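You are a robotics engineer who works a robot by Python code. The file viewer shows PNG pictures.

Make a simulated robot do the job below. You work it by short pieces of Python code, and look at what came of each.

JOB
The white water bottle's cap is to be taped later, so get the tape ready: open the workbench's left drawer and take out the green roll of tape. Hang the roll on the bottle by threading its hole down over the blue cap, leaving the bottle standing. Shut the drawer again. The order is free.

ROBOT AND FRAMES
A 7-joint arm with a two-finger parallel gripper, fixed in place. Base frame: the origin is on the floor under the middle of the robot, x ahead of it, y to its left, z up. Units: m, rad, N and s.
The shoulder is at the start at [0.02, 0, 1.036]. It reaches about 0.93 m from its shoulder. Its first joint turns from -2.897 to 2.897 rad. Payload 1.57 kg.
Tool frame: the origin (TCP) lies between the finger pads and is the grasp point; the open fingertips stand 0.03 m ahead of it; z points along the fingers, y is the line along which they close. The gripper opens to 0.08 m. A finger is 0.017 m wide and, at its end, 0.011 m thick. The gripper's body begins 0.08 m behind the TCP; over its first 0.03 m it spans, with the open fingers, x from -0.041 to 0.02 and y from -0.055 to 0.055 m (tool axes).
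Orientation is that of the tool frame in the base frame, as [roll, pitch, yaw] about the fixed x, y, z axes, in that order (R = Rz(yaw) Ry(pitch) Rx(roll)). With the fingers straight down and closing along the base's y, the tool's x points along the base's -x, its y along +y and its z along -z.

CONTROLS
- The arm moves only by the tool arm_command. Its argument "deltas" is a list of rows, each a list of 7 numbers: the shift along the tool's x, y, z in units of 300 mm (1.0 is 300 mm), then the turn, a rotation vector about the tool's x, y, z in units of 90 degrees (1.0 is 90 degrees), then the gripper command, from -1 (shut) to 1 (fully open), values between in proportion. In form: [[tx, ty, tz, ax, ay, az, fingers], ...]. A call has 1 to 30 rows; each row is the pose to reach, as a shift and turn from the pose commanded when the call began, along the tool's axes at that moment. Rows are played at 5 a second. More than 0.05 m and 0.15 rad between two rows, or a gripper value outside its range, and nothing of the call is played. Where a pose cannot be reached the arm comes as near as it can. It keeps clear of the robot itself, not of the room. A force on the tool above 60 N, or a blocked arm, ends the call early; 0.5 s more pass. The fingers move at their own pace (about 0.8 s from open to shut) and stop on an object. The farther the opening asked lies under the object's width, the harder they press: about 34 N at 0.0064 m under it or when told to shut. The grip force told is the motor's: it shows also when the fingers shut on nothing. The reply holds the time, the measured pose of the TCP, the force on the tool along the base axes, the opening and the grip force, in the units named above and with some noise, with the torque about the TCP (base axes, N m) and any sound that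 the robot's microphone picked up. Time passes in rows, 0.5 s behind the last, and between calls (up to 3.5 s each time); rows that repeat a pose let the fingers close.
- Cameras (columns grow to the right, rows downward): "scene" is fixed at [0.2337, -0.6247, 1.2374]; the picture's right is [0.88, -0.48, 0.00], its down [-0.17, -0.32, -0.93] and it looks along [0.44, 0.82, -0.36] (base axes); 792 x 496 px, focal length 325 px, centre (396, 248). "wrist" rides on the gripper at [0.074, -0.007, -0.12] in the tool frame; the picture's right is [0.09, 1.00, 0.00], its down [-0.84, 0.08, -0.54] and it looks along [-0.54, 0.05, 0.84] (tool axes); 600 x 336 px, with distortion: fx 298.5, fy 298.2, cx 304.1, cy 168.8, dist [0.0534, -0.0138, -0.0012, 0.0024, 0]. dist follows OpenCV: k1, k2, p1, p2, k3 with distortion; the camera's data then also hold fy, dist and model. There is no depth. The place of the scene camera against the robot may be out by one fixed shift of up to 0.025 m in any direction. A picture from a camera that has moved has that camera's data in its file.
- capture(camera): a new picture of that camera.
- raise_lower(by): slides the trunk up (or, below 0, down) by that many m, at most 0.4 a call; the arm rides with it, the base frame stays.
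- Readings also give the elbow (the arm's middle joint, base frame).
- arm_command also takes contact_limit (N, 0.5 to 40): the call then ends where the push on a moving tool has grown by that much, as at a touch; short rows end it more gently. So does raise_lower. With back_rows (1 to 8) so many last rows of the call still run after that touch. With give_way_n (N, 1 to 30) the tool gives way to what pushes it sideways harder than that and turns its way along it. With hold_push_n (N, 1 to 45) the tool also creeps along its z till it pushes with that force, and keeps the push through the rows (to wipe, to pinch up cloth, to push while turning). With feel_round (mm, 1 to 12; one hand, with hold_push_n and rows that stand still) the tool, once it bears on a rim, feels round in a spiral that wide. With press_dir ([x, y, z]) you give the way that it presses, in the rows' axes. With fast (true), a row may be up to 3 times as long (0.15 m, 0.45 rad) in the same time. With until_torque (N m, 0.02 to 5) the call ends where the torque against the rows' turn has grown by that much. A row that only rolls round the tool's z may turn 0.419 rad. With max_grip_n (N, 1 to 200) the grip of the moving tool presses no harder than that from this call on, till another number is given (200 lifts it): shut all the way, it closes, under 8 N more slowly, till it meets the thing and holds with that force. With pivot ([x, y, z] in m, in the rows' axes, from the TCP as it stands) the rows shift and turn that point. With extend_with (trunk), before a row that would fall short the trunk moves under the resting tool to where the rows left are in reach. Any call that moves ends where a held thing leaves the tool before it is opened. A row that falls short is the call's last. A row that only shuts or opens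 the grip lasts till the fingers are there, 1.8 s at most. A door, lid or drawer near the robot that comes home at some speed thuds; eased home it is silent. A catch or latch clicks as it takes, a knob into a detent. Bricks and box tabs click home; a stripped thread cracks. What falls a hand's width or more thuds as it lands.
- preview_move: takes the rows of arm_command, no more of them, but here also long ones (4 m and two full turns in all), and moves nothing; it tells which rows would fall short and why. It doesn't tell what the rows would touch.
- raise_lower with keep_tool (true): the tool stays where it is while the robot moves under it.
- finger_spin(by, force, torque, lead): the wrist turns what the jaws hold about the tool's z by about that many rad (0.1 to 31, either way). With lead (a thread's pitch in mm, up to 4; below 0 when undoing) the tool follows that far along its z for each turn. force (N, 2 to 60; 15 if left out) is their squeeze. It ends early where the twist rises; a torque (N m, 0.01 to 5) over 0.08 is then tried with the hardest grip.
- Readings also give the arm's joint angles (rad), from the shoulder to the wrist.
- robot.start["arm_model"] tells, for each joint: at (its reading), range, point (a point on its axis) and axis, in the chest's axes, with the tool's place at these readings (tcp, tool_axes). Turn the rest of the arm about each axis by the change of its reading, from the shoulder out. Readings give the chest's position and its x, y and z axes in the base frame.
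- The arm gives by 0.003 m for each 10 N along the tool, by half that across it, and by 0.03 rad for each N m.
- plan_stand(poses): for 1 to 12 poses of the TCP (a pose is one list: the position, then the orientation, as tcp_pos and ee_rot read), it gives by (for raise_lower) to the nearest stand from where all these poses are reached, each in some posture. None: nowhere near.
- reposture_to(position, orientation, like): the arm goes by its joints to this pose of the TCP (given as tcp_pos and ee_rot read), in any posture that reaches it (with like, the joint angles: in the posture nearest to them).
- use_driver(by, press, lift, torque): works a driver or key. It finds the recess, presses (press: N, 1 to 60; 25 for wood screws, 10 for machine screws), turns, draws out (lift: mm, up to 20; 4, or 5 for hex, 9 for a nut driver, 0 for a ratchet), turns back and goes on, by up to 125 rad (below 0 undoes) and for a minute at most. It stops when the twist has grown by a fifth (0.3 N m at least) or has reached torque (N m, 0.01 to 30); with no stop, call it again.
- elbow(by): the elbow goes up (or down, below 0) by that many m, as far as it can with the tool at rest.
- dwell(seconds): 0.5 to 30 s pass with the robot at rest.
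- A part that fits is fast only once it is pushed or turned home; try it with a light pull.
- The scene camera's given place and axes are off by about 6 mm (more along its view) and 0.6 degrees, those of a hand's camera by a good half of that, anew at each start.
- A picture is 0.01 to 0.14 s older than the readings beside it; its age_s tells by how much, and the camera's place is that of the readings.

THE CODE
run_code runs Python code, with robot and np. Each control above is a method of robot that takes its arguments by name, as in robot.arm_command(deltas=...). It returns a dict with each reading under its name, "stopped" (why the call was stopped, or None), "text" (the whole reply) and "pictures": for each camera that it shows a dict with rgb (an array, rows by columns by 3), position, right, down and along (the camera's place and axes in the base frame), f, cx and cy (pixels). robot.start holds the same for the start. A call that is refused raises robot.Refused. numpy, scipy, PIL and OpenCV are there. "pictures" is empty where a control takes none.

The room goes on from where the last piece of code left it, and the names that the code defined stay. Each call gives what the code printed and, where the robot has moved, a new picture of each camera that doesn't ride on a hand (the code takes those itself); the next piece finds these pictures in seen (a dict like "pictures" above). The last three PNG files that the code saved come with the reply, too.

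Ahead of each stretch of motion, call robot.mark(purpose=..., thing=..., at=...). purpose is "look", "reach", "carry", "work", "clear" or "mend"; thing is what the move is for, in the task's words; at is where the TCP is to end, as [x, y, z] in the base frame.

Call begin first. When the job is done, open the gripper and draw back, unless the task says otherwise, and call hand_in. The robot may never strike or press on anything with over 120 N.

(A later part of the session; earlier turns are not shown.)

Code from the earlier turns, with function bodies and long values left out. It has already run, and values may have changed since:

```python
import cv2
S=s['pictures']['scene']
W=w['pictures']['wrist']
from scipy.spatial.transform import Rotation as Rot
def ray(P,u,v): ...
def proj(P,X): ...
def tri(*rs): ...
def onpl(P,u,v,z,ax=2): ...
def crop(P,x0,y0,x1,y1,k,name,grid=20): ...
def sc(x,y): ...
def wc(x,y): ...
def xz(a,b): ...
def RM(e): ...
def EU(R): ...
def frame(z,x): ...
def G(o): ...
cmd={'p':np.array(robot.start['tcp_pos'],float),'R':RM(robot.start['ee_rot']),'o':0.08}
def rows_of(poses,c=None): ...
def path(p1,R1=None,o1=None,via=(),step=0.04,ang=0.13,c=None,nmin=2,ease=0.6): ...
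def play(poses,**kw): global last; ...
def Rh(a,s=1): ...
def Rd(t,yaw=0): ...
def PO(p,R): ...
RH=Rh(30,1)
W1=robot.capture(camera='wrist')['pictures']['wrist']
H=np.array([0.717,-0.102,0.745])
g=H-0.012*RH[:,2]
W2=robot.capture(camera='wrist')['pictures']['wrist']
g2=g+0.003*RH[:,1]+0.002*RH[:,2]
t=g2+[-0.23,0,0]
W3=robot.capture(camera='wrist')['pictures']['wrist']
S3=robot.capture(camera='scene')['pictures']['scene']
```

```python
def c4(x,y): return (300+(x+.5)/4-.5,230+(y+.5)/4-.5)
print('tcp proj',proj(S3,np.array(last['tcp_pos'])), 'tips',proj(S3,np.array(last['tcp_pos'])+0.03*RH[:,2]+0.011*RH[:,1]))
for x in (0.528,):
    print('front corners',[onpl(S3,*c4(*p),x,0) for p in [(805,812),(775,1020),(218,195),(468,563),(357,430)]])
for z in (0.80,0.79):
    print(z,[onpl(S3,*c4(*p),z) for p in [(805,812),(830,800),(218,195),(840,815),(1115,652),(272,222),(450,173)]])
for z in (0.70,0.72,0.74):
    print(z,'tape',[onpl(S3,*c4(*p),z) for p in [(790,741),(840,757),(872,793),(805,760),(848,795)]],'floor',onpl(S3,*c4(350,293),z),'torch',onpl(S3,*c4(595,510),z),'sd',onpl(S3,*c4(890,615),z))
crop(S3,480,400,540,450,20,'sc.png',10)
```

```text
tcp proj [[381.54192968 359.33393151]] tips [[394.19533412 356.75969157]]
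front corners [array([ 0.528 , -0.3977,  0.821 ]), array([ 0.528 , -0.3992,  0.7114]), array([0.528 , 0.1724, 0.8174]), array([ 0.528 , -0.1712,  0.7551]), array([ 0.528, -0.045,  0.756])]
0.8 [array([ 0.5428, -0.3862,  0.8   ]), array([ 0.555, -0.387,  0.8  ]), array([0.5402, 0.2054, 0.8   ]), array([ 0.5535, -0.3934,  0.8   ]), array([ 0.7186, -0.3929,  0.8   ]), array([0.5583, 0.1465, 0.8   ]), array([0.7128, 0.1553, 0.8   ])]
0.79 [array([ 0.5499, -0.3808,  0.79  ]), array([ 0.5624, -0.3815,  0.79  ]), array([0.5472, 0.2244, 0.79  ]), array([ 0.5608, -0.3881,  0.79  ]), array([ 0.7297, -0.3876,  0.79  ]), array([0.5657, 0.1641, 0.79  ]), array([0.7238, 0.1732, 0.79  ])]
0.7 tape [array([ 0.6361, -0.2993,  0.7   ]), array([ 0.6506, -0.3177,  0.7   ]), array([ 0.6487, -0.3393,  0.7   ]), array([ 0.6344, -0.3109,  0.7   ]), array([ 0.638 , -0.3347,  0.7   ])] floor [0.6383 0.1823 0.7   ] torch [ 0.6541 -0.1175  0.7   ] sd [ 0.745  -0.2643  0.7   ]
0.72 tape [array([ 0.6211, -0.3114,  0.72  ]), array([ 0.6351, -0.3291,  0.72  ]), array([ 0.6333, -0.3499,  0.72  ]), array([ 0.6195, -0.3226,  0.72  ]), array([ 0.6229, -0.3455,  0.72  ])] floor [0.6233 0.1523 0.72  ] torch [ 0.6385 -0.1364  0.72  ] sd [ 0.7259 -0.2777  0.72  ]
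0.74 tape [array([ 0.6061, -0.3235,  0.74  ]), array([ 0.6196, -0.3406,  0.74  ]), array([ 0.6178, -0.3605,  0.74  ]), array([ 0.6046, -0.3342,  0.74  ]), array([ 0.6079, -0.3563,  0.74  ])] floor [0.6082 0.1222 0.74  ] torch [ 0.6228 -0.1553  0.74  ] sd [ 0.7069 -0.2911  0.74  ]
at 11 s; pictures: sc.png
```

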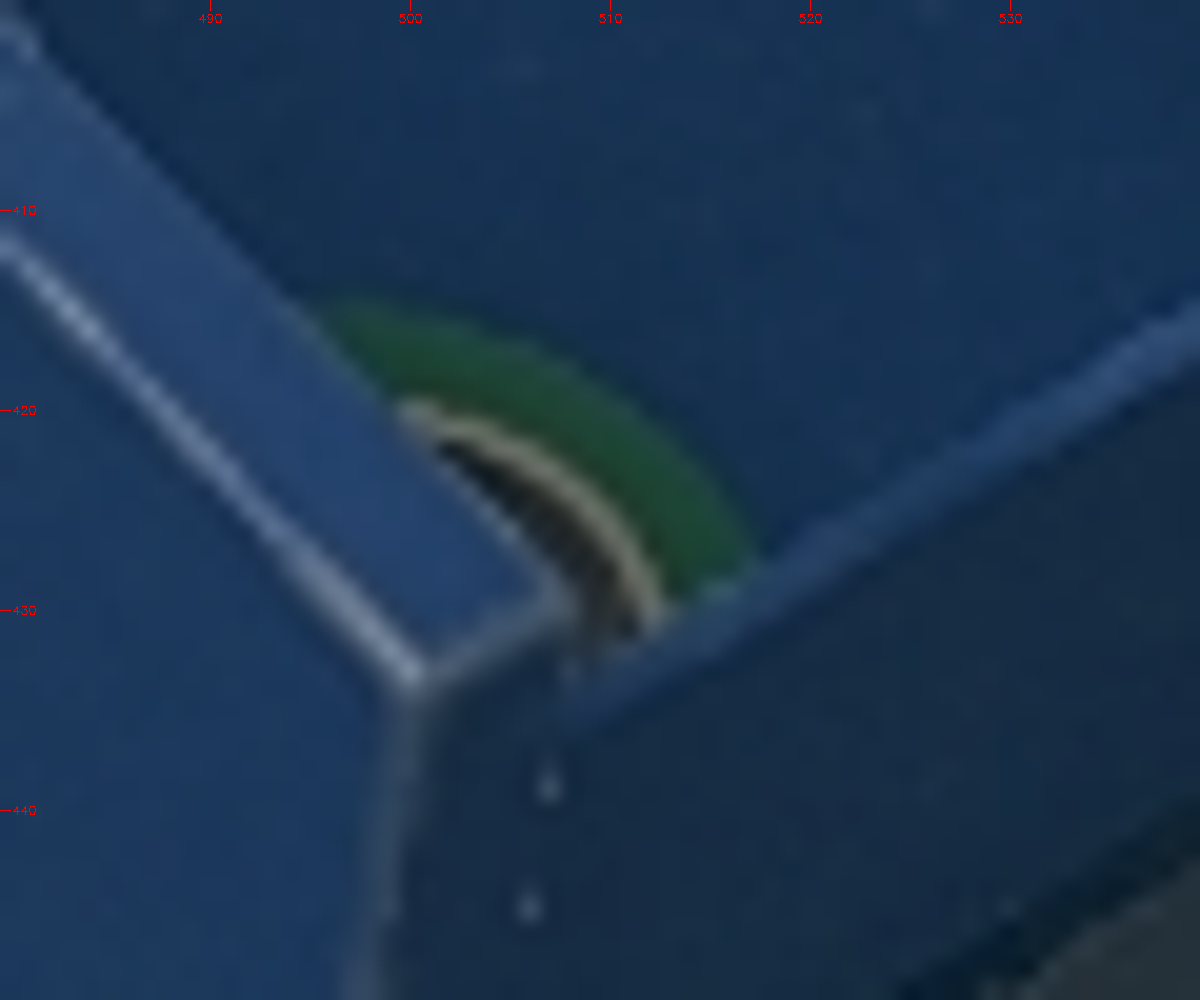

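```python
def c20(x,y): return (480+(x+.5)/20-.5,400+(y+.5)/20-.5)
outer=[(310,305),(380,298),(450,312),(530,338),(610,380),(680,440),(730,500),(762,552)]
inner=[(435,440),(490,452),(550,490),(600,545),(630,590),(645,630)]
from scipy.optimize import least_squares
for z in (0.72,0.73,0.74):
    O=np.array([onpl(S3,*c20(*p),z)[:2] for p in outer]);I=np.array([onpl(S3,*c20(*p),z)[:2] for p in inner])
    f=least_squares(lambda q:np.r_[np.linalg.norm(O-q[:2],axis=1)-q[2],np.linalg.norm(I-q[:2],axis=1)-q[3]],[0.6,-0.34,0.03,0.02])
    print(z,f.x.round(4),np.abs(f.fun).max())
print(robot.preview_move(deltas=rows_of([(cmd['p']+[-d,0,0],cmd['R'],0) for d in (0.03,0.05,0.07)]))['text'])
print(robot.preview_move(deltas=rows_of([(cmd['p']+[-0.05,0,0],cmd['R'],0),(cmd['p']+[-0.05,0,0]-0.04*RH[:,2],cmd['R'],0)]))['text'])
print(robot.preview_move(deltas=rows_of([(cmd['p']-0.04*RH[:,2],cmd['R'],0),(cmd['p']-0.04*RH[:,2]+[0,0,0.1],cmd['R'],0)]))['text'])
```

```text
0.72 [ 0.6058 -0.3379  0.0314  0.017 ] 0.0006394141570430917
0.73 [ 0.5987 -0.3434  0.0306  0.0165] 0.0006291924475654159
0.74 [ 0.5912 -0.349   0.0303  0.0165] 0.0006094624844145378
every row is in reach
would fall short: row 2 (row 2: joint 4 at its end (1 is at the shoulder); short by 0.012 m and 0.0 rad; the last pose is in reach with the trunk moved by 0.05 m; with extend_with the robot looks for a place from which the rows are in reach)
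would fall short: row 2 (row 2: joint 4 at its end (1 is at the shoulder); short by 0.023 m and 0.0 rad; the last pose is in reach with the trunk moved by 0.05 m; with extend_with the robot looks for a place from which the rows are in reach)
at 11 s; pictures: scene
```

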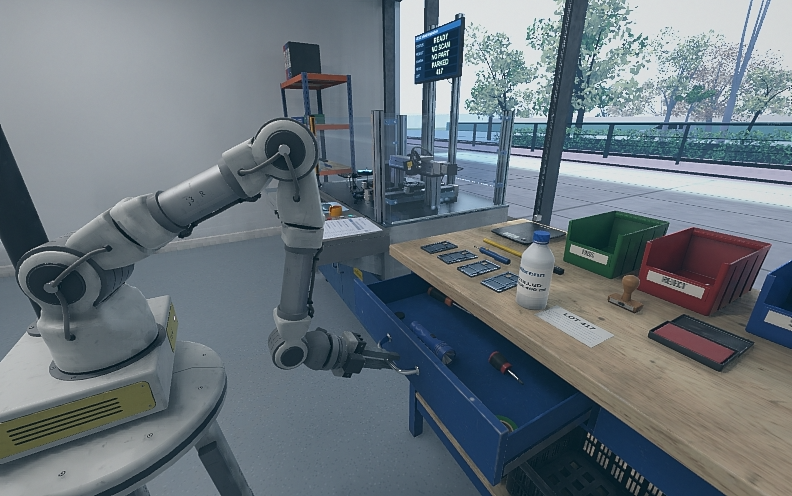

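```python
AM=robot.start['arm_model'];q0=np.array(AM['at']);rng=np.array(AM['range']);PT=np.array(AM['point']);AX=np.array(AM['axis'])
def fk(q,h=1.035):
    R=np.eye(3);t=np.zeros(3);pts=[]
    for i in range(7):
        pts.append(R@PT[i]+t+[0,0,h])
        Ri=Rot.from_rotvec(AX[i]/np.linalg.norm(AX[i])*(q[i]-q0[i])).as_matrix()
        t=t+R@(PT[i]-Ri@PT[i]);R=R@Ri
    return R@np.array(AM['tcp'])+t+[0,0,h],R@np.array(AM['tool_axes']).T,np.array(pts)
def ik(p,R,qi,h):
    def res(q):
        a,b,_=fk(q,h);return np.r_[(a-p)*10,Rot.from_matrix(R.T@b).as_rotvec()*2,0.05*(q-qi)]
    f=least_squares(res,np.clip(qi,rng[:,0]+1e-4,rng[:,1]-1e-4),bounds=(rng[:,0],rng[:,1]))
    return f.x,np.linalg.norm(f.fun[:3])/10
qn=np.array(last['joint angles']);print(fk(qn)[0],last['tcp_pos'])
def Ru(t,yaw):
    t=np.radians(t);return Rot.from_euler('z',yaw,degrees=True).as_matrix()@frame([np.sin(t),0,-np.cos(t)],[1,0,0])
c={'p':cmd['p']+[-0.07,0,0.1],'R':RH,'o':0.05}
q,e=ik(c['p'],RH,qn,1.135);print(q.round(2),e)
Rg=Ru(40,-108)
for tgt,R,h in [([0.56,-0.30,0.87],Rg,1.135),([0.55,-0.333,0.735],Rg,1.135),([0.55,-0.333,0.835],Rg,1.235),([0.795,-0.2,1.07],Ru(40,-35),1.235),([0.795,-0.2,1.01],Ru(40,-35),1.235)]:
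    ps=path(tgt,R,c=c)
    for i,(p,Rr,o) in enumerate(ps):
        q,e=ik(p,Rr,q,h)
        if i%3==2 or i==len(ps)-1: print(q.round(2),round(e,4))
    c={'p':p,'R':Rr,'o':o};print('--',fk(q,h)[2][[3,5]].round(3))
```

```text
[ 0.48040195 -0.1023972   0.7503824 ] [0.4804, -0.1022, 0.7515]
[ 0.32  1.05 -0.14  2.52  2.74  1.48 -1.63] 3.2476648313366715e-05
[ 0.36  1.08 -0.06  2.51  2.86  1.55 -1.56] 0.0
[ 1.04  1.31  0.55  2.47  2.86  1.49 -2.08] 0.0002
[ 1.3   1.66  0.83  2.39  2.86  1.59 -2.31] 0.0
[ 1.33  1.91  1.02  2.28  2.86  1.75 -2.3 ] 0.0
[ 1.26  2.06  1.2   2.13  2.86  1.9  -2.15] 0.0013
[ 1.17  2.06  1.27  1.96  2.86  2.01 -1.87] 0.0072
[ 1.12  2.06  1.35  1.82  2.86  2.01 -1.64] 0.015
[ 1.04  2.06  1.47  1.65  2.86  2.01 -1.49] 0.0292
[ 0.46  2.06  2.54  0.79  2.86  2.01 -1.64] 0.0437
[ 0.47  2.06  2.57  0.8   2.86  2.01 -1.54] 0.0311
-- [[ 0.324 -0.133  0.991]
 [ 0.662 -0.17   1.031]]
[ 0.41  2.06  2.57  0.48  2.86  1.77 -1.41] 0.0285
[ 0.38  2.06  2.57  0.29  2.86  1.58 -1.34] 0.0243
-- [[ 0.335 -0.106  0.991]
 [ 0.646 -0.193  0.88 ]]
[ 0.31  1.99  2.57  0.03  2.86  1.4  -1.26] 0.0213
[ 0.3   1.97  2.57  0.03  2.86  1.44 -1.28] 0.0243
-- [[ 0.353 -0.085  1.122]
 [ 0.643 -0.188  0.973]]
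[ 0.25  1.9   2.57  0.03  2.86  1.42 -1.45] 0.0295
[ 0.18  1.8   2.57  0.03  2.86  1.33 -1.71] 0.0341
[ 0.11  1.71  2.57  0.03  2.86  1.19 -1.98] 0.033
[ 0.08  1.65  2.57  0.03  2.86  1.06 -2.17] 0.0279
[ 0.07  1.64  2.57  0.03  2.86  1.03 -2.2 ] 0.0266
-- [[ 0.382 -0.008  1.237]
 [ 0.718 -0.045  1.194]]
[ 0.09  1.73  2.57  0.03  2.86  0.94 -2.16] 0.026
-- [[ 0.38  -0.012  1.207]
 [ 0.712 -0.053  1.135]]
at 11 s; pictures: none, as the robot has not moved
```

```python
rs=np.random.RandomState(0)
def sols(p,R,h,n=14):
    out=[]
    for k in range(n):
        qi=np.array([0.3,1.2,0,1.0,rs.uniform(-2.8,2.8),rs.uniform(-2,2),rs.uniform(-3,3)])
        q,e=ik(np.array(p),R,qi,h)
        qi[4:]=q[4:];q,e=ik(np.array(p),R,qi,h)
        if e<0.002 and not any(np.abs(q-o).max()<0.3 for o in out): out.append(q)
    return np.array(out).round(2)
print(sols([0.55,-0.333,0.735],Rg,1.135))
print(sols([0.56,-0.30,0.87],Rg,1.135))
for yw in (-14,-30,-45):
  for t in (40,45):
    print(yw,t,sols([0.795,-0.2,1.05],Ru(t,yw),1.235))
```

```text
[[ 0.26  1.45 -0.13  0.99 -0.76  0.89 -0.99]
 [ 0.46  1.47  0.28  0.99  1.92 -1.06  2.3 ]
 [ 0.05  1.53 -0.58  0.99 -0.15  0.78 -1.27]
 [-0.06  1.63 -0.86  0.99 -2.86 -0.79  1.66]
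 [ 0.33  1.45 -0.    0.99  2.22 -0.94  2.21]
 [ 0.4   1.45  0.15  0.99 -1.08  1.   -0.88]
 [ 0.17  1.47 -0.32  0.99  2.62 -0.83  2.06]]
[[ 0.41  1.15  0.25  1.22  2.07 -1.14  2.25]
 [-0.05  1.22 -0.59  1.21 -0.18  0.86 -1.33]
 [-0.2   1.36 -0.93  1.22 -2.86 -0.87  1.54]
 [ 0.13  1.15 -0.25  1.21 -0.59  0.94 -1.11]
 [ 0.47  1.16  0.35  1.21 -1.16  1.19 -0.87]
 [ 0.14  1.15 -0.23  1.22  2.52 -0.94  2.05]
 [ 0.67  1.29  0.77  1.21  1.62 -1.42  2.33]]
-14 40 [[ 0.53  1.22  0.66  0.94  2.09 -0.52  0.55]
 [ 0.21  1.14 -0.1   0.93  0.21  0.38  3.  ]
 [ 0.42  1.16  0.38  0.94 -0.66  0.42 -2.77]
 [ 0.32  1.14  0.14  0.93 -0.25  0.38 -3.  ]
 [ 0.15  1.15 -0.23  0.94 -2.7  -0.39 -0.28]
 [ 0.32  1.14  0.16  0.93  2.86 -0.38  0.16]
 [ 0.09  1.16 -0.37  0.94  0.68  0.43  2.73]]
-14 45 [[ 0.21  1.11 -0.09  1.04 -2.86 -0.22 -0.22]
 [ 0.08  1.14 -0.37  1.04 -2.21 -0.29 -0.66]
 [ 0.49  1.16  0.5   1.04  2.04 -0.34  0.72]
 [ 0.14  1.12 -0.23  1.04  0.65  0.25  2.65]
 [ 0.23  1.11 -0.05  1.04  0.17  0.21  3.  ]
 [ 0.29  1.11  0.08  1.04 -0.21  0.21 -3.  ]
 [ 0.02  1.16 -0.5   1.04  1.12  0.34  2.38]
 [ 0.5   1.17  0.53  1.04 -1.14  0.35 -2.4 ]
 [ 0.35  1.12  0.2   1.04  2.61 -0.23  0.37]]
-30 40 [[ 0.35  1.19  0.38  0.88  2.15 -0.57  0.92]
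 [ 0.33  1.18  0.33  0.88 -0.93  0.56 -2.25]
 [ 0.25  1.16  0.13  0.88  2.48 -0.5   0.78]
 [ 0.01  1.2  -0.45  0.88  0.28  0.45 -2.87]
 [ 0.01  1.2  -0.46  0.88 -2.86 -0.45  0.27]
 [ 0.19  1.16 -0.    0.88 -0.47  0.47 -2.46]
 [-0.18  1.37 -1.06  0.9   1.18  0.62  3.  ]]
-30 45 [[ 0.17  1.13 -0.04  0.99  2.47 -0.34  0.91]
 [-0.07  1.2  -0.58  0.99 -2.64 -0.32  0.14]
 [-0.17  1.29 -0.86  0.99  1.01  0.41  3.  ]
 [ 0.29  1.14  0.23  0.99 -1.08  0.44 -2.02]
 [ 0.1   1.14 -0.19  0.99  2.77 -0.31  0.72]
 [ 0.43  1.19  0.55  0.99  1.72 -0.57  1.21]
 [ 0.07  1.15 -0.27  0.99 -0.22  0.3  -2.52]]
-45 40 [[-0.07  1.32 -0.69  0.72 -2.86 -0.65  0.66]
 [ 0.09  1.25 -0.16  0.71  2.7  -0.67  0.96]
 [ 0.04  1.26 -0.33  0.71 -0.22  0.65 -2.27]
 [ 0.33  1.29  0.56  0.72  1.89 -0.85  1.2 ]
 [ 0.19  1.25  0.15  0.72  2.33 -0.73  1.1 ]
 [ 0.29  1.27  0.43  0.72 -1.13  0.81 -1.97]
 [ 0.14  1.24 -0.01  0.71 -0.63  0.7  -2.11]]
-45 45 [[ 0.01  1.23 -0.33  0.82 -0.4   0.54 -2.09]
 [ 0.03  1.22 -0.27  0.83  2.65 -0.55  1.09]
 [ 0.24  1.22  0.28  0.83 -1.16  0.7  -1.8 ]
 [-0.14  1.31 -0.76  0.83 -2.86 -0.53  0.71]
 [ 0.23  1.22  0.26  0.83  2.01 -0.69  1.33]]
at 11 s; pictures: none, as the robot has not moved
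```

```python
t=cmd['p']+[-0.045,0,0]
robot.mark(purpose='work',thing='left drawer',at=list(map(float,t)))
play(path(t,step=0.012),contact_limit=20)
```

```text
clock: 13.4
tcp_pos: [0.435, -0.1022, 0.7519]
ee_rot: [2.088, 0.011, 1.57]
contact_force: [3.8, 2.0, 3.5]
ft_torque: [-0.17, -0.03, 0.06]
opening: 0.0113
finger_force: 34.4
joint angles: [0.293, 1.031, -0.124, 2.466, 2.78, 1.419, -1.607]
elbow: [0.3307, -0.0977, 1.192]
joints allow a turn about the tool's z of: [5.76, -1.745]
trunk travel left (down, up): [-0.216, 0.264]
chest position: [-0.0005, 0.0001, 1.035]
chest axes: [[1.0, 0.0, 0.0], [0.0, 1.0, -0.0001], [0.0, 0.0001, 1.0]]
at 13 s; pictures: scene
```

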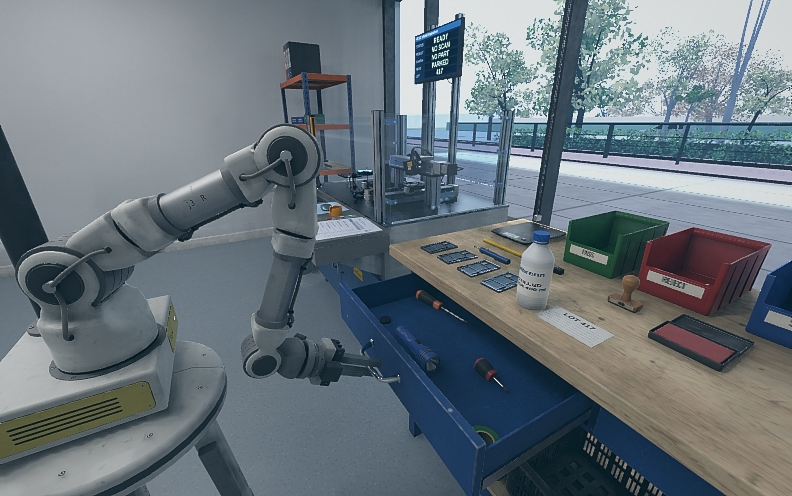

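```python
open_pose=np.array(last['tcp_pos'])
t=cmd['p']+[-0.028,0,0]
robot.mark(purpose='clear',thing="left drawer's handle",at=list(map(float,t+[0,0,0.11])))
c=dict(cmd);c['o']=0.03
ps=[(cmd['p'],cmd['R'],0.03)]+path(t,o1=0.05,c=c,step=0.012)
pv=robot.preview_move(deltas=rows_of(ps))['text'];print(pv)
if 'every row' in pv:
    play(ps)
    if last['tcp_pos'][0]<0.411 and last['opening']>0.045:
        last=robot.raise_lower(by=0.11);print(last['text'])
        cmd.update(p=np.array(last['tcp_pos']),R=RM(last['ee_rot']))
```

```text
every row is in reach
clock: 15.8
tcp_pos: [0.4046, -0.1019, 0.7515]
ee_rot: [2.092, 0.0, 1.572]
contact_force: [0.1, -1.0, -0.4]
ft_torque: [0.0, -0.03, 0.01]
opening: 0.0503
finger_force: 0.0
joint angles: [0.319, 1.063, -0.15, 2.531, 2.735, 1.51, -1.627]
elbow: [0.3357, -0.1092, 1.1815]
joints allow a turn about the tool's z of: [5.934, -1.745]
trunk travel left (down, up): [-0.216, 0.264]
chest position: [-0.0005, 0.0, 1.0349]
chest axes: [[1.0, 0.0, 0.0], [0.0, 1.0, 0.0], [0.0, 0.0, 1.0]]
clock: 17.8
tcp_pos: [0.4045, -0.1023, 0.86]
ee_rot: [2.092, 0.0, 1.573]
contact_force: [0.0, 0.0, -1.3]
ft_torque: [0.02, 0.02, 0.0]
opening: 0.0503
finger_force: 0.0
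joint angles: [0.323, 1.065, -0.145, 2.527, 2.735, 1.508, -1.63]
elbow: [0.3343, -0.1107, 1.2905]
trunk travel left (down, up): [-0.326, 0.154]
chest position: [0.0002, -0.0001, 1.1464]
chest axes: [[1.0, 0.0, 0.0], [0.0, 1.0, 0.0], [0.0, 0.0, 1.0]]
at 18 s; pictures: scene
```

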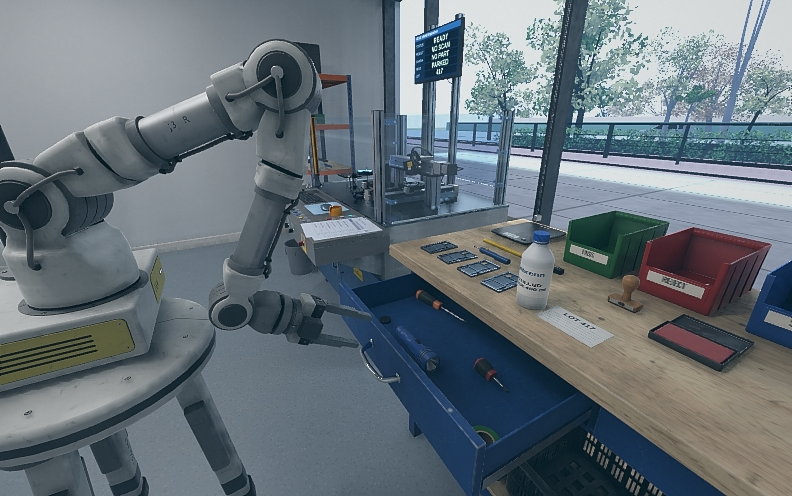

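```python
h=1.1464
qn=np.array(last['joint angles'])
pl=np.array([0.56,-0.30,0.86])
qB,e=ik(pl,Rg,np.array([0.25,1.15,-0.1,1.22,2.35,-1.0,2.15]),h);print(qB.round(2),e)
def jpath(qa,qb,h,pend,Rend,o1,via=(),n=30,ease=0.15):
    ts=np.linspace(0,1,400);Rs=[fk(qa+(qb-qa)*t,h)[1] for t in ts]
    E0=Rot.from_matrix(cmd['R']@Rs[0].T).as_rotvec();E1=Rot.from_matrix(Rend@Rs[-1].T).as_rotvec()
    Rs=[Rot.from_rotvec(E0*(1-t)+E1*t).as_matrix()@R for t,R in zip(ts,Rs)]
    Ps=np.array([fk(qa+(qb-qa)*t,h)[0] for t in ts])
    Ps=Ps+np.outer(1-ts,cmd['p']-Ps[0])+np.outer(ts,pend-Ps[-1])
    if len(via):
        cp=[cmd['p']]+[np.array(v) for v in via]+[pend]
        def bez(t):
            q=list(cp)
            while len(q)>1:q=[a*(1-t)+b*t for a,b in zip(q,q[1:])]
            return q[0]
        Ps=np.array([bez(t) for t in ts])
    L=np.r_[0,np.cumsum([Rot.from_matrix(a.T@b).magnitude() for a,b in zip(Rs,Rs[1:])])]
    u=np.linspace(0,1,n+1)[1:];u=(1-ease)*u+ease*(3*u*u-2*u**3)
    idx=[int(np.argmin(abs(L-x*L[-1]))) for x in u];print('turn',L[-1])
    return [(Ps[i],Rs[i],cmd['o']+(o1-cmd['o'])*ts[i]) for i in idx]
def rows_of(poses,c=None):
    c=c or cmd;out=[];prev=np.zeros(3)
    for p,R,o in poses:
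        v=Rot.from_matrix(c['R'].T@R).as_rotvec();a=np.linalg.norm(v)
        if a>1e-6:
            v2=v/a*(a-2*np.pi)
            if np.linalg.norm(v2-prev)<np.linalg.norm(v-prev):v=v2
        prev=v
        out.append(list(map(float,c['R'].T@(p-c['p'])/0.3))+list(map(float,v/(np.pi/2)))+[G(o)])
    return out
ps=jpath(qn,qB,h,pl,Rg,0.076)
print(np.array([p for p,_,_ in ps])[::3].round(3))
ps=jpath(qn,qB,h,pl,Rg,0.076,via=[[0.46,-0.12,0.90],[0.55,-0.21,0.89]])
q=qn
for i,(p,R,o) in enumerate(ps):
    q,e=ik(p,R,q,h)
    if i%2: print(p.round(3),'cam',(p+R@[0.074,0,-0.12]).round(3),'wr',(p-0.225*R[:,2]).round(3),q.round(2),round(e,4))
print(robot.preview_move(deltas=rows_of(ps))['text'])
print(np.abs(rows_of(ps)).max(0))
```

```text
[ 0.23  1.18 -0.07  1.19  2.36 -0.98  2.15] 5.3901120816918865e-06
turn 3.6795515494204647
[[ 0.412 -0.103  0.847]
 [ 0.433 -0.107  0.809]
 [ 0.454 -0.117  0.775]
 [ 0.475 -0.136  0.749]
 [ 0.495 -0.161  0.736]
 [ 0.513 -0.191  0.736]
 [ 0.529 -0.222  0.749]
 [ 0.542 -0.25   0.773]
 [ 0.552 -0.274  0.804]
 [ 0.558 -0.292  0.837]]
turn 3.6795515494204647
[ 0.415 -0.106  0.867] cam [ 0.322 -0.038  0.948] wr [ 0.23  -0.114  0.994] [ 0.37  0.96 -0.12  2.51  2.68  1.3  -1.43] 0.0
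[ 0.427 -0.112  0.873] cam [ 0.351 -0.051  0.974] wr [ 0.255 -0.125  1.017] [ 0.42  0.85 -0.07  2.47  2.63  1.06 -1.18] 0.0
[ 0.441 -0.121  0.878] cam [ 0.384 -0.068  0.996] wr [ 0.283 -0.136  1.038] [ 0.48  0.78  0.    2.41  2.59  0.82 -0.93] 0.0
[ 0.455 -0.132  0.882] cam [ 0.421 -0.089  1.012] wr [ 0.315 -0.145  1.058] [ 0.55  0.73  0.1   2.33  2.57  0.56 -0.68] 0.0
[ 0.471 -0.145  0.885] cam [ 0.46  -0.112  1.022] wr [ 0.35  -0.153  1.075] [ 0.61  0.71  0.2   2.23  2.62  0.32 -0.48] 0.0
[ 0.486 -0.159  0.886] cam [ 0.496 -0.138  1.025] wr [ 0.385 -0.157  1.087] [ 0.6   0.72  0.23  2.12  2.75  0.12 -0.34] 0.0
[ 0.5   -0.175  0.886] cam [ 0.526 -0.163  1.024] wr [ 0.419 -0.159  1.095] [ 0.49  0.73  0.14  2.01  2.86 -0.04 -0.16] 0.0
[ 0.513 -0.192  0.885] cam [ 0.549 -0.189  1.021] wr [ 0.451 -0.16   1.099] [ 0.37  0.76  0.02  1.9   2.86 -0.17  0.13] 0.0
[ 0.525 -0.208  0.883] cam [ 0.565 -0.213  1.018] wr [ 0.481 -0.159  1.098] [ 0.26  0.81 -0.1   1.8   2.86 -0.29  0.41] 0.0
[ 0.535 -0.226  0.88 ] cam [ 0.575 -0.235  1.015] wr [ 0.509 -0.157  1.093] [ 0.16  0.87 -0.2   1.69  2.86 -0.4   0.7 ] 0.0
[ 0.543 -0.242  0.876] cam [ 0.579 -0.252  1.013] wr [ 0.532 -0.156  1.084] [ 0.1   0.94 -0.29  1.59  2.86 -0.5   0.96] 0.0
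[ 0.55  -0.258  0.873] cam [ 0.578 -0.265  1.01 ] wr [ 0.554 -0.156  1.073] [ 0.05  1.02 -0.36  1.49  2.86 -0.59  1.21] 0.0
[ 0.555 -0.273  0.868] cam [ 0.575 -0.274  1.008] wr [ 0.574 -0.157  1.06 ] [ 0.01  1.1  -0.42  1.39  2.86 -0.68  1.45] 0.0
[ 0.558 -0.287  0.864] cam [ 0.571 -0.279  1.004] wr [ 0.59  -0.159  1.046] [-0.    1.17 -0.47  1.29  2.86 -0.77  1.68] 0.0
[ 0.56 -0.3   0.86] cam [ 0.566 -0.281  0.999] wr [ 0.605 -0.162  1.032] [-0.    1.25 -0.51  1.19  2.86 -0.86  1.88] 0.0
every row is in reach
[0.66014064 0.27755686 0.44824879 0.71433665 0.9971872  1.51280867
 0.9       ]
at 18 s; pictures: scene
```

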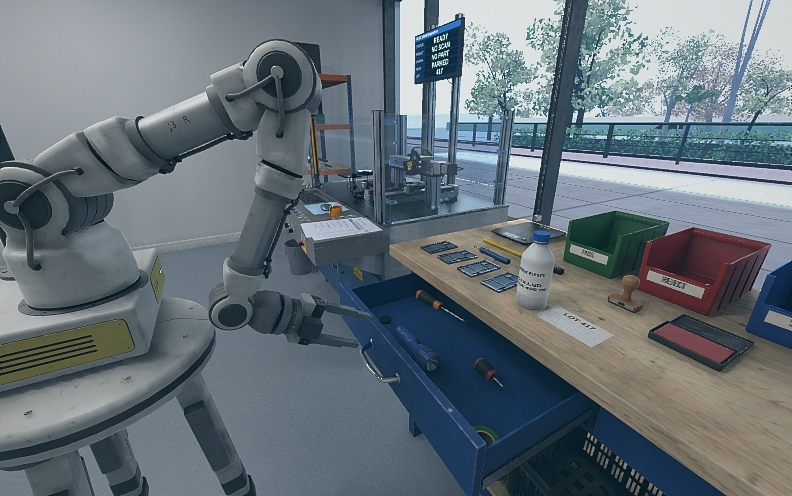

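```python
robot.mark(purpose='reach',thing='green roll of tape',at=[0.555,-0.33,0.735])
play(ps)
W4=robot.capture(camera='wrist')['pictures']['wrist']
crop(W4,0,0,600,336,2,'w.png',50)
```

```text
clock: 24.1
tcp_pos: [0.56, -0.3003, 0.8604]
ee_rot: [3.138, -0.7, -1.884]
contact_force: [0.3, -0.6, 0.4]
ft_torque: [-0.03, -0.01, -0.01]
opening: 0.0746
finger_force: 0.1
joint angles: [0.175, 1.189, -0.176, 1.187, 2.468, -0.953, 2.091]
elbow: [0.3606, -0.0659, 1.2497]
joints allow a turn about the tool's z of: [1.047, -5.236]
trunk travel left (down, up): [-0.326, 0.154]
chest position: [0.0002, -0.0002, 1.1461]
chest axes: [[1.0, 0.0, 0.0], [0.0, 1.0, 0.0001], [0.0, -0.0001, 1.0]]
at 24 s; pictures: scene, w.png
```

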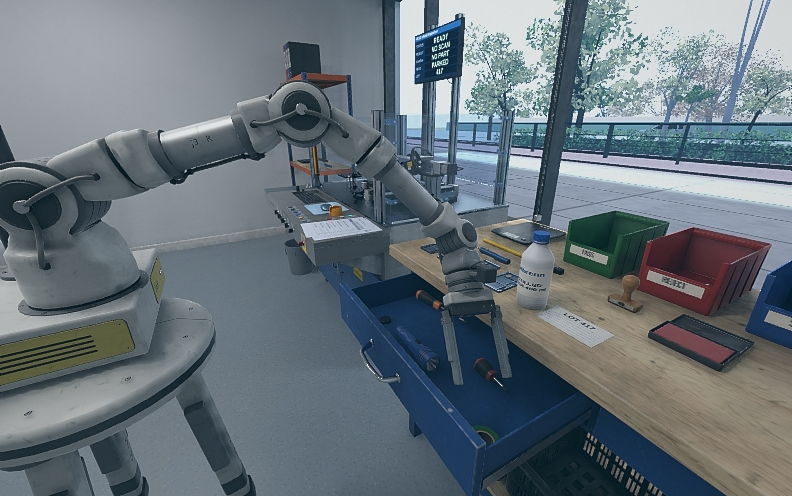

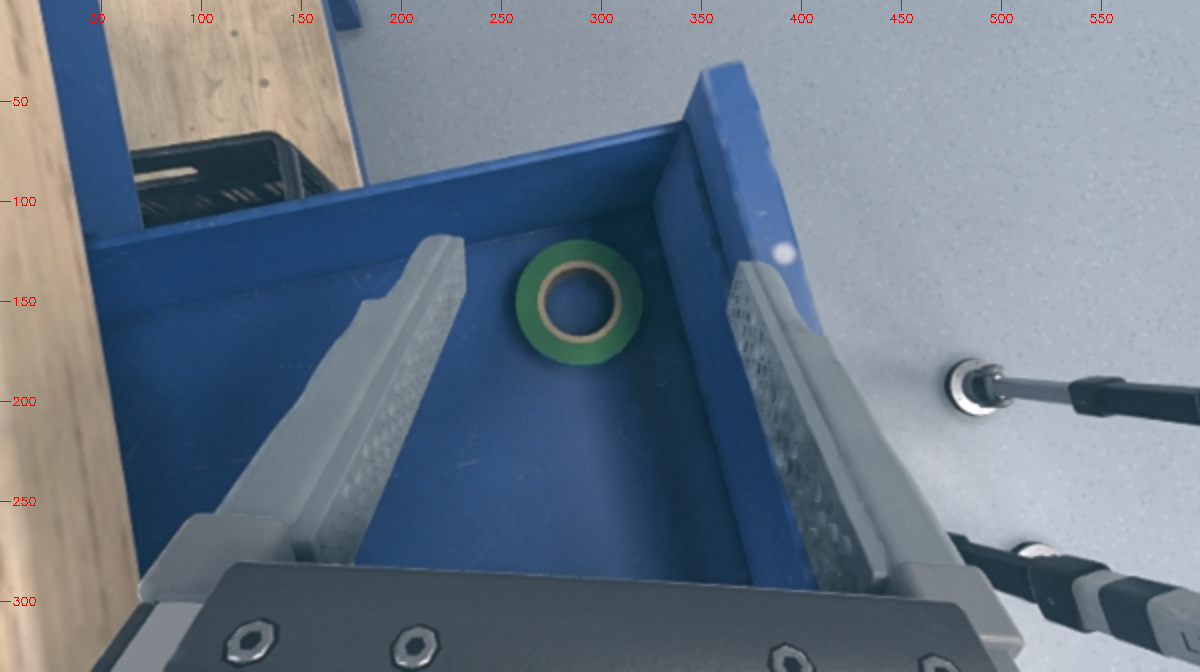

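```python
S4=robot.capture(camera='scene')['pictures']['scene']
crop(W4,190,20,420,200,6,'w.png',20)
crop(S4,430,340,530,470,9,'sc.png',10)
def green_pts(P,box,thr=None):
    x0,y0,x1,y1=box;im=P['rgb'].astype(float);g=im[...,1]-im[...,2]
    return g
def radial(P,c,r0,r1,fn,angs,sign):
    im=cv2.GaussianBlur(fn(P['rgb'].astype(np.float32)),(0,0),0.6);out=[]
    rr=np.arange(r0,r1,0.1)
    from scipy.ndimage import map_coordinates,gaussian_filter1d
    for a in np.radians(angs):
        v=map_coordinates(im,[c[1]+rr*np.sin(a),c[0]+rr*np.cos(a)],order=1)
        d=gaussian_filter1d(v,6,order=1,mode='nearest')*sign;r=rr[np.argmax(d)]
        out.append((c[0]+r*np.cos(a),c[1]+r*np.sin(a)))
    return np.array(out)
def circ(P,pts,z):
    O=np.array([ (lambda o,d:o+d*(z-o[2])/d[2])(*ray(P,*p))[:2] for p in pts])
    f=least_squares(lambda q:np.linalg.norm(O-q[:2],axis=1)-q[2],np.r_[O.mean(0),0.02],loss='soft_l1',f_scale=0.0005)
    return f.x.round(4),round(float(np.median(np.abs(f.fun))),5)
o4=radial(W4,(289,151),26,38,lambda i:i[...,1]-i[...,2],np.arange(0,360,10),-1)
i4=radial(W4,(289,151),14,20,lambda i:i[...,0],np.arange(0,360,10),1)
for z in (0.70,0.71,0.72,0.73): print(z,circ(W4,o4,z),circ(W4,i4,z))
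for z in (0.69,0.70,0.71): print(z,'floor',onpl(W4,326,102,z),onpl(W4,374,285,z),onpl(W4,236,121,z))
for z in (0.805,0.815): print(z,'front top',onpl(W4,350,35,z),onpl(W4,371,31,z),onpl(W4,374,128,z))
print('side top',onpl(W4,342,62,0.78),onpl(W4,180,95,0.78))
```

```text
0.7 (array([ 0.5554, -0.3355,  0.0326]), 0.00011) (array([ 0.5555, -0.3354,  0.0179]), 7e-05)
0.71 (array([ 0.556 , -0.3337,  0.0315]), 0.00011) (array([ 0.556 , -0.3337,  0.0173]), 6e-05)
0.72 (array([ 0.5565, -0.3319,  0.0304]), 0.0001) (array([ 0.5566, -0.3319,  0.0167]), 6e-05)
0.73 (array([ 0.5571, -0.3301,  0.0293]), 0.0001) (array([ 0.5572, -0.3301,  0.0161]), 6e-05)
0.69 floor [ 0.5036 -0.3796  0.69  ] [ 0.5048 -0.1831  0.69  ] [ 0.6021 -0.3807  0.69  ]
0.7 floor [ 0.5059 -0.3764  0.7   ] [ 0.507  -0.1862  0.7   ] [ 0.6011 -0.3775  0.7   ]
0.71 floor [ 0.5081 -0.3733  0.71  ] [ 0.5092 -0.1894  0.71  ] [ 0.6002 -0.3743  0.71  ]
0.805 front top [ 0.5008 -0.3864  0.805 ] [ 0.4855 -0.386   0.805 ] [ 0.5018 -0.3183  0.805 ]
0.815 front top [ 0.5045 -0.3811  0.815 ] [ 0.49   -0.3807  0.815 ] [ 0.5054 -0.3165  0.815 ]
side top [ 0.5034 -0.3797  0.78  ] [ 0.6292 -0.3805  0.78  ]
at 24 s; pictures: w.png, sc.png
```

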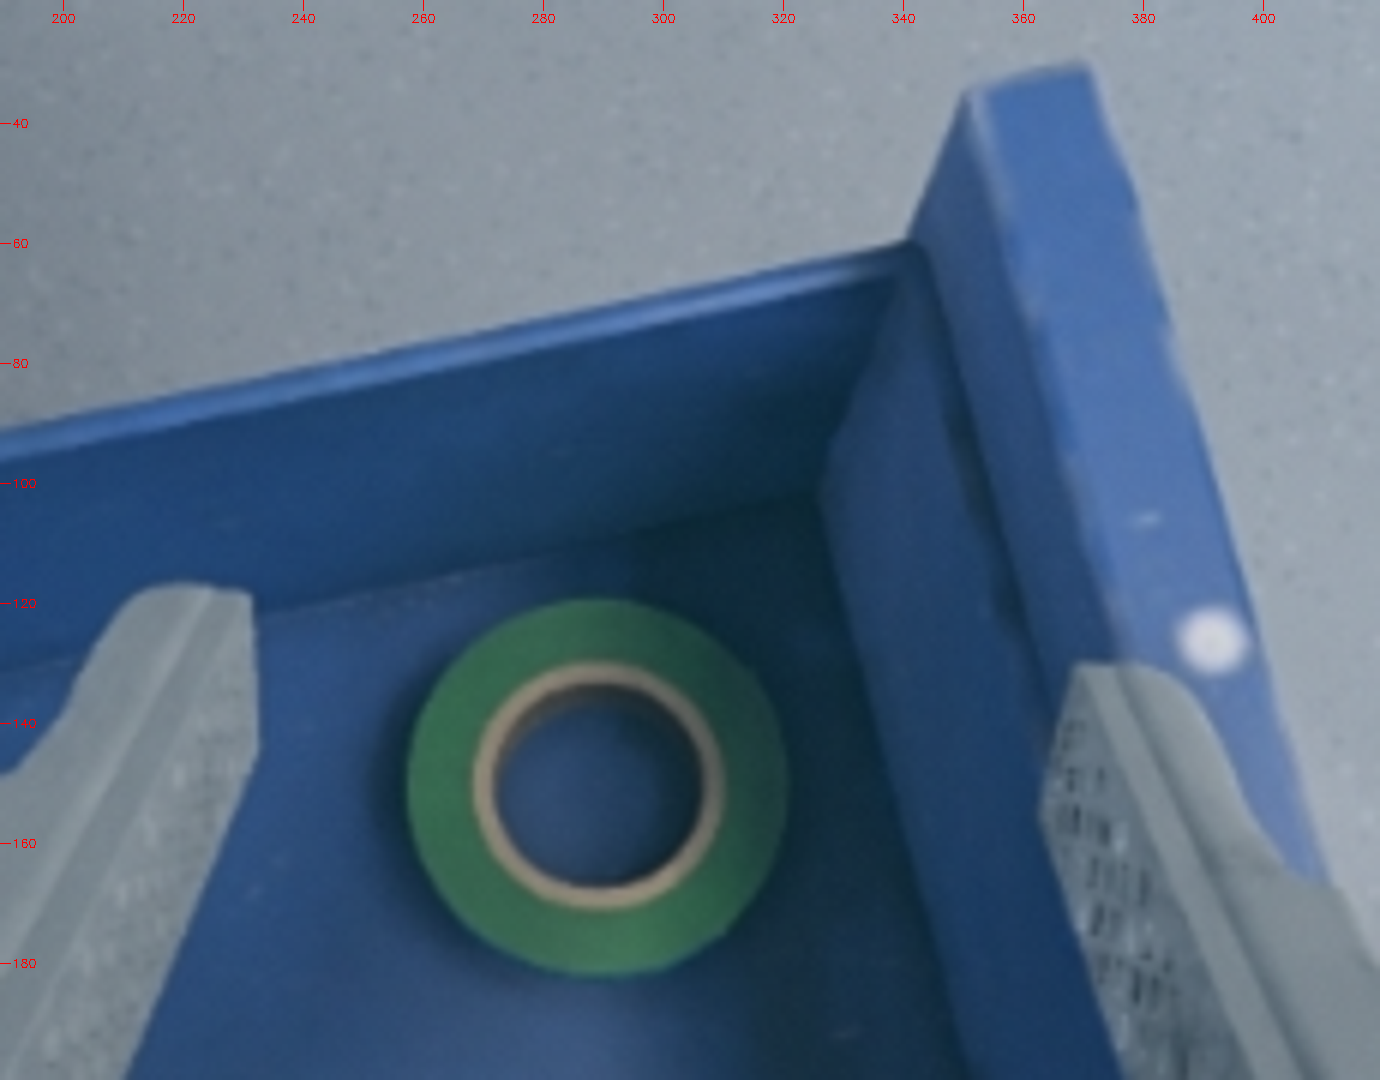

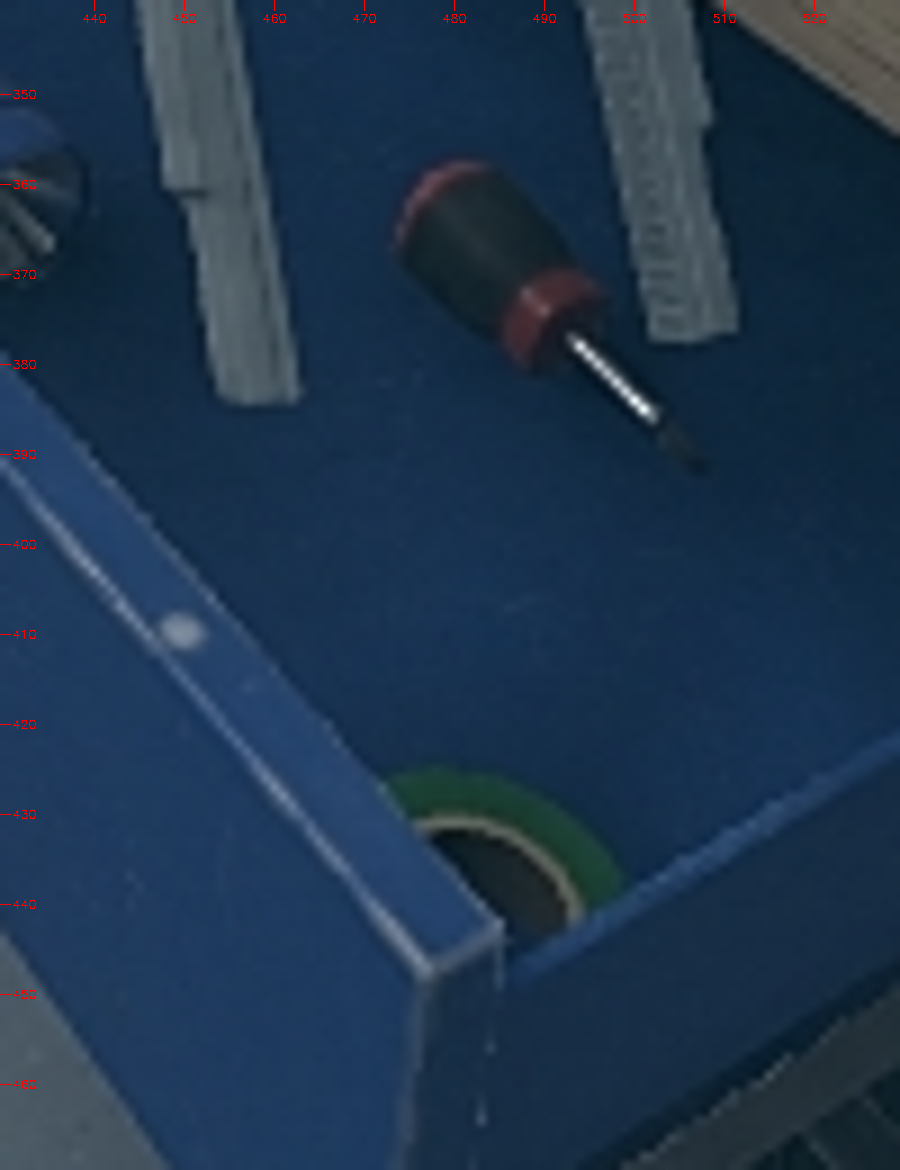

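```python
T4=(np.array(last['tcp_pos']),RM(last['ee_rot']))
def CM(P): return np.stack([P['right'],P['down'],P['along']],1)
def adj(P,d):
    Q=dict(P);M=CM(P);Q['position']=np.array(P['position'])+M@d[:3];M=M@Rot.from_rotvec(d[3:]).as_matrix()
    Q['right'],Q['down'],Q['along']=M.T;return Q
def tp(T,v): return T[0]+T[1]@np.array(v)
o=0.0746/2
known=[(W4,(231.4,118.8),tp(T4,[.0085,-o,.03])),(W4,(232.8,145.4),tp(T4,[-.0085,-o,.03])),(W4,(369.8,129.9),tp(T4,[.0085,o,.03])),(W4,(362.8,155.4),tp(T4,[-.0085,o,.03])),
(S,(462.9,384.0),tp(T4,[.0085,o,.03])),(S,(506.2,377.7),tp(T4,[.0085,-o,.03])),(S,(502,376.9),tp(T4,[-.0085,-o,.03]))]
for P,uv,X in known: print(uv,proj(P,X)[0].round(1))
tr={}
for n,a,b in [('corner',(52,230),(1031,393)),('lot',(778,574),(509,412)),('lot2',(886,528),(507,462)),('pcbb',(503,412),(666,425)),('pcb2',(455,380),(698,429)),('pcb2b',(386,343),(755,432)),('yellow',(520,200),(820,574)),('hole1',(645,377),(649,484)),('hole2',(527,317),(727,491))]:
    tr[n]=[(S,sc(*a)),(W,wc(*b))]
tr['spot']=[(S,(449.8,409.8)),(W4,(391.7,126.3))]
tr['fo']=[(S,(477.1,447.6)),(W4,(371,30.5))]
tr['fi']=[(S,(485.3,442.6)),(W4,(350.7,34.7))]
tr['foot']=[(S,(496.5,337.5)),(W1,(305.5,132.5)),(W2,(323.5,204))]
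tr['neck']=[(W1,(588,240)),(S,sc(806,212)),(W,(263,276))]
tr['pass1']=[(W1,(496,47)),(S,sc(953,222))]
tr.pop('pass1')
names=list(tr)
def res(x):
    dS,dW=x[:6],x[6:12];A=lambda P:adj(P,dW if 'dist' in P else dS)
    r=[dS[:3]/0.015,dS[3:]/0.01,dW[:3]/0.003,dW[3:]/0.005]
    for P,uv,X in known:r.append((proj(A(P),X)[0]-uv)/1.0)
    for i,n in enumerate(names):
        for P,uv in tr[n]:r.append((proj(A(P),x[12+3*i:15+3*i])[0]-uv)/0.8)
    return np.concatenate(r)
x0=np.r_[np.zeros(12),np.concatenate([tri(*[ray(P,*uv) for P,uv in tr[n]])[0] for n in names])]
f=least_squares(res,x0,loss='soft_l1');dS,dW=f.x[:6],f.x[6:12]
print(dS.round(4),dW.round(4));print(f.fun.round(1))
for i,n in enumerate(names):print(n,f.x[12+3*i:15+3*i].round(4))
os_=radial(S4,(481,439),11,21,lambda i:i[...,1]-i[...,2],np.arange(240,350,6),-1)
for z in (0.71,0.72,0.73): print(z,circ(adj(W4,dW),o4,z),circ(adj(W4,dW),i4,z),circ(adj(S4,dS),os_,z))
```

```text
(231.4, 118.8) [234.9 113.4]
(232.8, 145.4) [235.9 141.4]
(369.8, 129.9) [371.4 124.9]
(362.8, 155.4) [365.1 151.7]
(462.9, 384.0) [458.4 384.6]
(506.2, 377.7) [501.4 378.6]
(502, 376.9) [497.  378.1]
[-0.0081  0.0012 -0.0008  0.0012  0.0019  0.0035] [ 0.0013 -0.003   0.0014 -0.0029  0.0013 -0.0015]
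[-0.5  0.1 -0.1  0.1  0.2  0.4  0.4 -1.   0.5 -0.6  0.3 -0.3  0.1 -1.2
 -0.1  0.1 -0.5 -0.5  0.2  0.7  0.3 -0.2 -0.2 -0.1 -0.6  0.3 -0.1  0.
 -0.   0.1 -0.2  0.2 -0.1  0.2  0.1 -0.1  0.  -0.1  0.3 -0.2  0.1 -0.3
  0.6 -0.4  0.2 -0.5  0.2 -0.1  0.1 -0.2  0.2 -0.2  0.1 -0.2 -0.4  0.3
 -0.2  0.4 -0.2  0.1 -0.1  0.1  0.2  0.   0.1  0.   0.2  0.   0.1  0.
 -0.1 -0.  -0.1 -0.  -0.2  0.6 -1.6  0.2  1.1 -0.2 -0.4  0.5 -0.1 -0.4
  2.5  0.7]
corner [0.6983 0.2894 0.8486]
lot [ 0.7728 -0.2389  0.8519]
lot2 [ 0.8413 -0.24    0.8557]
pcbb [ 0.7705 -0.0718  0.8559]
pcb2 [ 0.768  -0.0384  0.8608]
pcb2b [0.7712 0.0239 0.8559]
yellow [0.9888 0.1533 0.8629]
hole1 [ 0.8615 -0.0787  0.8561]
hole2 [0.8631 0.0118 0.8562]
spot [ 0.4886 -0.3183  0.8069]
fo [ 0.4838 -0.388   0.805 ]
fi [ 0.4988 -0.3878  0.8055]
foot [ 0.7548 -0.1596  0.7465]
neck [ 0.8062 -0.1989  0.9992]
0.71 (array([ 0.5538, -0.3354,  0.0313]), 0.0001) (array([ 0.5539, -0.3353,  0.0172]), 6e-05) (array([ 0.5581, -0.3305,  0.0316]), 8e-05)
0.72 (array([ 0.5544, -0.3336,  0.0303]), 0.0001) (array([ 0.5545, -0.3336,  0.0166]), 6e-05) (array([ 0.5518, -0.336 ,  0.031 ]), 8e-05)
0.73 (array([ 0.555 , -0.3319,  0.0292]), 9e-05) (array([ 0.5551, -0.3318,  0.016 ]), 6e-05) (array([ 0.5455, -0.3415,  0.0304]), 8e-05)
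at 24 s; pictures: none, as the robot has not moved
```

```python
C=np.array([0.554,-0.334,0.716])
fw=Rg[:,2].copy();fw[2]=0;fw/=np.linalg.norm(fw)
gp=C-0.0128*fw+[0.001,0,0];gp[2]=0.728
robot.mark(purpose='reach',thing='green roll of tape',at=list(map(float,gp)))
t=gp+[0.002,0.002,0.03]
play(path(t,Rg,0.0705,via=[t+[0.003,0,0.05]],step=0.02))
W5=robot.capture(camera='wrist')['pictures']['wrist'];T5=(np.array(last['tcp_pos']),RM(last['ee_rot']))
crop(W5,150,40,450,300,4,'w.png',20)
```

```text
clock: 25.9
tcp_pos: [0.5595, -0.3212, 0.7585]
ee_rot: [3.132, -0.7, -1.882]
contact_force: [-0.1, -0.2, -0.9]
ft_torque: [-0.02, 0.01, 0.01]
opening: 0.0715
finger_force: 0.1
joint angles: [0.223, 1.443, -0.168, 0.974, 2.445, -0.915, 2.122]
elbow: [0.3731, -0.0837, 1.1592]
joints allow a turn about the tool's z of: [1.047, -5.236]
trunk travel left (down, up): [-0.326, 0.154]
chest position: [0.0002, -0.0001, 1.1461]
chest axes: [[1.0, 0.0, 0.0], [0.0, 1.0, 0.0], [0.0, 0.0, 1.0]]
at 26 s; pictures: scene, w.png
```

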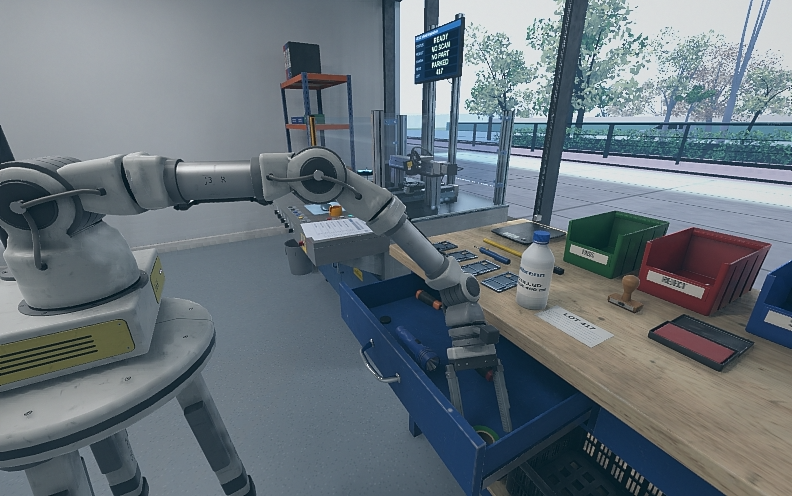

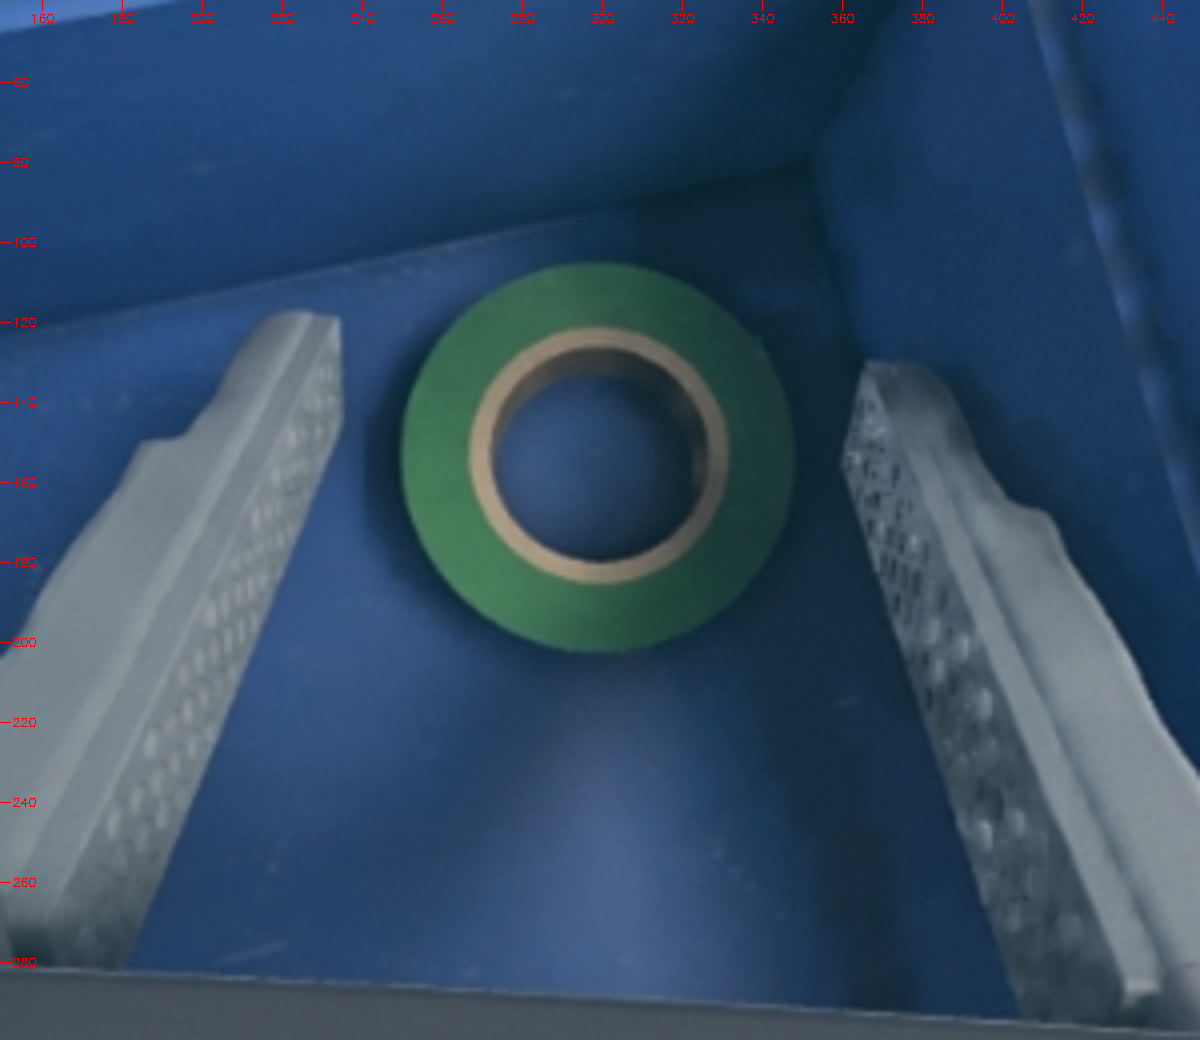

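```python
o5=radial(W5,(298.5,153.5),43,55,lambda i:i[...,1]-i[...,2],np.arange(0,360,10),-1)
i5=radial(W5,(298.5,153),24,30,lambda i:i[...,0],np.arange(0,360,10),1)
b5=radial(W5,(298.5,155),19,25,lambda i:i[...,2]-i[...,0],np.arange(215,330,10),-1)
A4,A5=adj(W4,dW),adj(W5,dW)
for z in (0.705,0.71,0.715,0.72): print(z,circ(A4,o4,z)[0],circ(A5,o5,z)[0],circ(A4,i4,z)[0],circ(A5,i5,z)[0])
cc=circ(A5,i5,0.713)[0]
for z in (0.688,0.692,0.696,0.70): print(z,np.mean([np.linalg.norm(onpl(A5,*p,z)[:2]-cc[:2]) for p in b5]).round(4),cc[2])
print('corner',tri(ray(A4,326,102),ray(A5,352.5,80)))
print('wall',onpl(A5,365,125,0.695),onpl(A5,440,160,0.778))
```

```text
0.705 [ 0.5535 -0.3362  0.0319] [ 0.5531 -0.3368  0.0322] [ 0.5536 -0.3362  0.0175] [ 0.5531 -0.3367  0.0179]
0.71 [ 0.5538 -0.3354  0.0313] [ 0.5535 -0.3359  0.0314] [ 0.5539 -0.3353  0.0172] [ 0.5536 -0.3359  0.0174]
0.715 [ 0.5541 -0.3345  0.0308] [ 0.554  -0.3351  0.0305] [ 0.5542 -0.3344  0.0169] [ 0.554  -0.3351  0.0169]
0.72 [ 0.5544 -0.3336  0.0303] [ 0.5545 -0.3343  0.0297] [ 0.5545 -0.3336  0.0166] [ 0.5545 -0.3343  0.0165]
0.688 0.0186 0.0171
0.692 0.0177 0.0171
0.696 0.0168 0.0171
0.7 0.0159 0.0171
corner (array([ 0.5042, -0.3784,  0.7002]), [0.0005, 0.0005])
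wall [ 0.5025 -0.347   0.695 ] [ 0.5043 -0.3086  0.778 ]
at 26 s; pictures: none, as the robot has not moved
```

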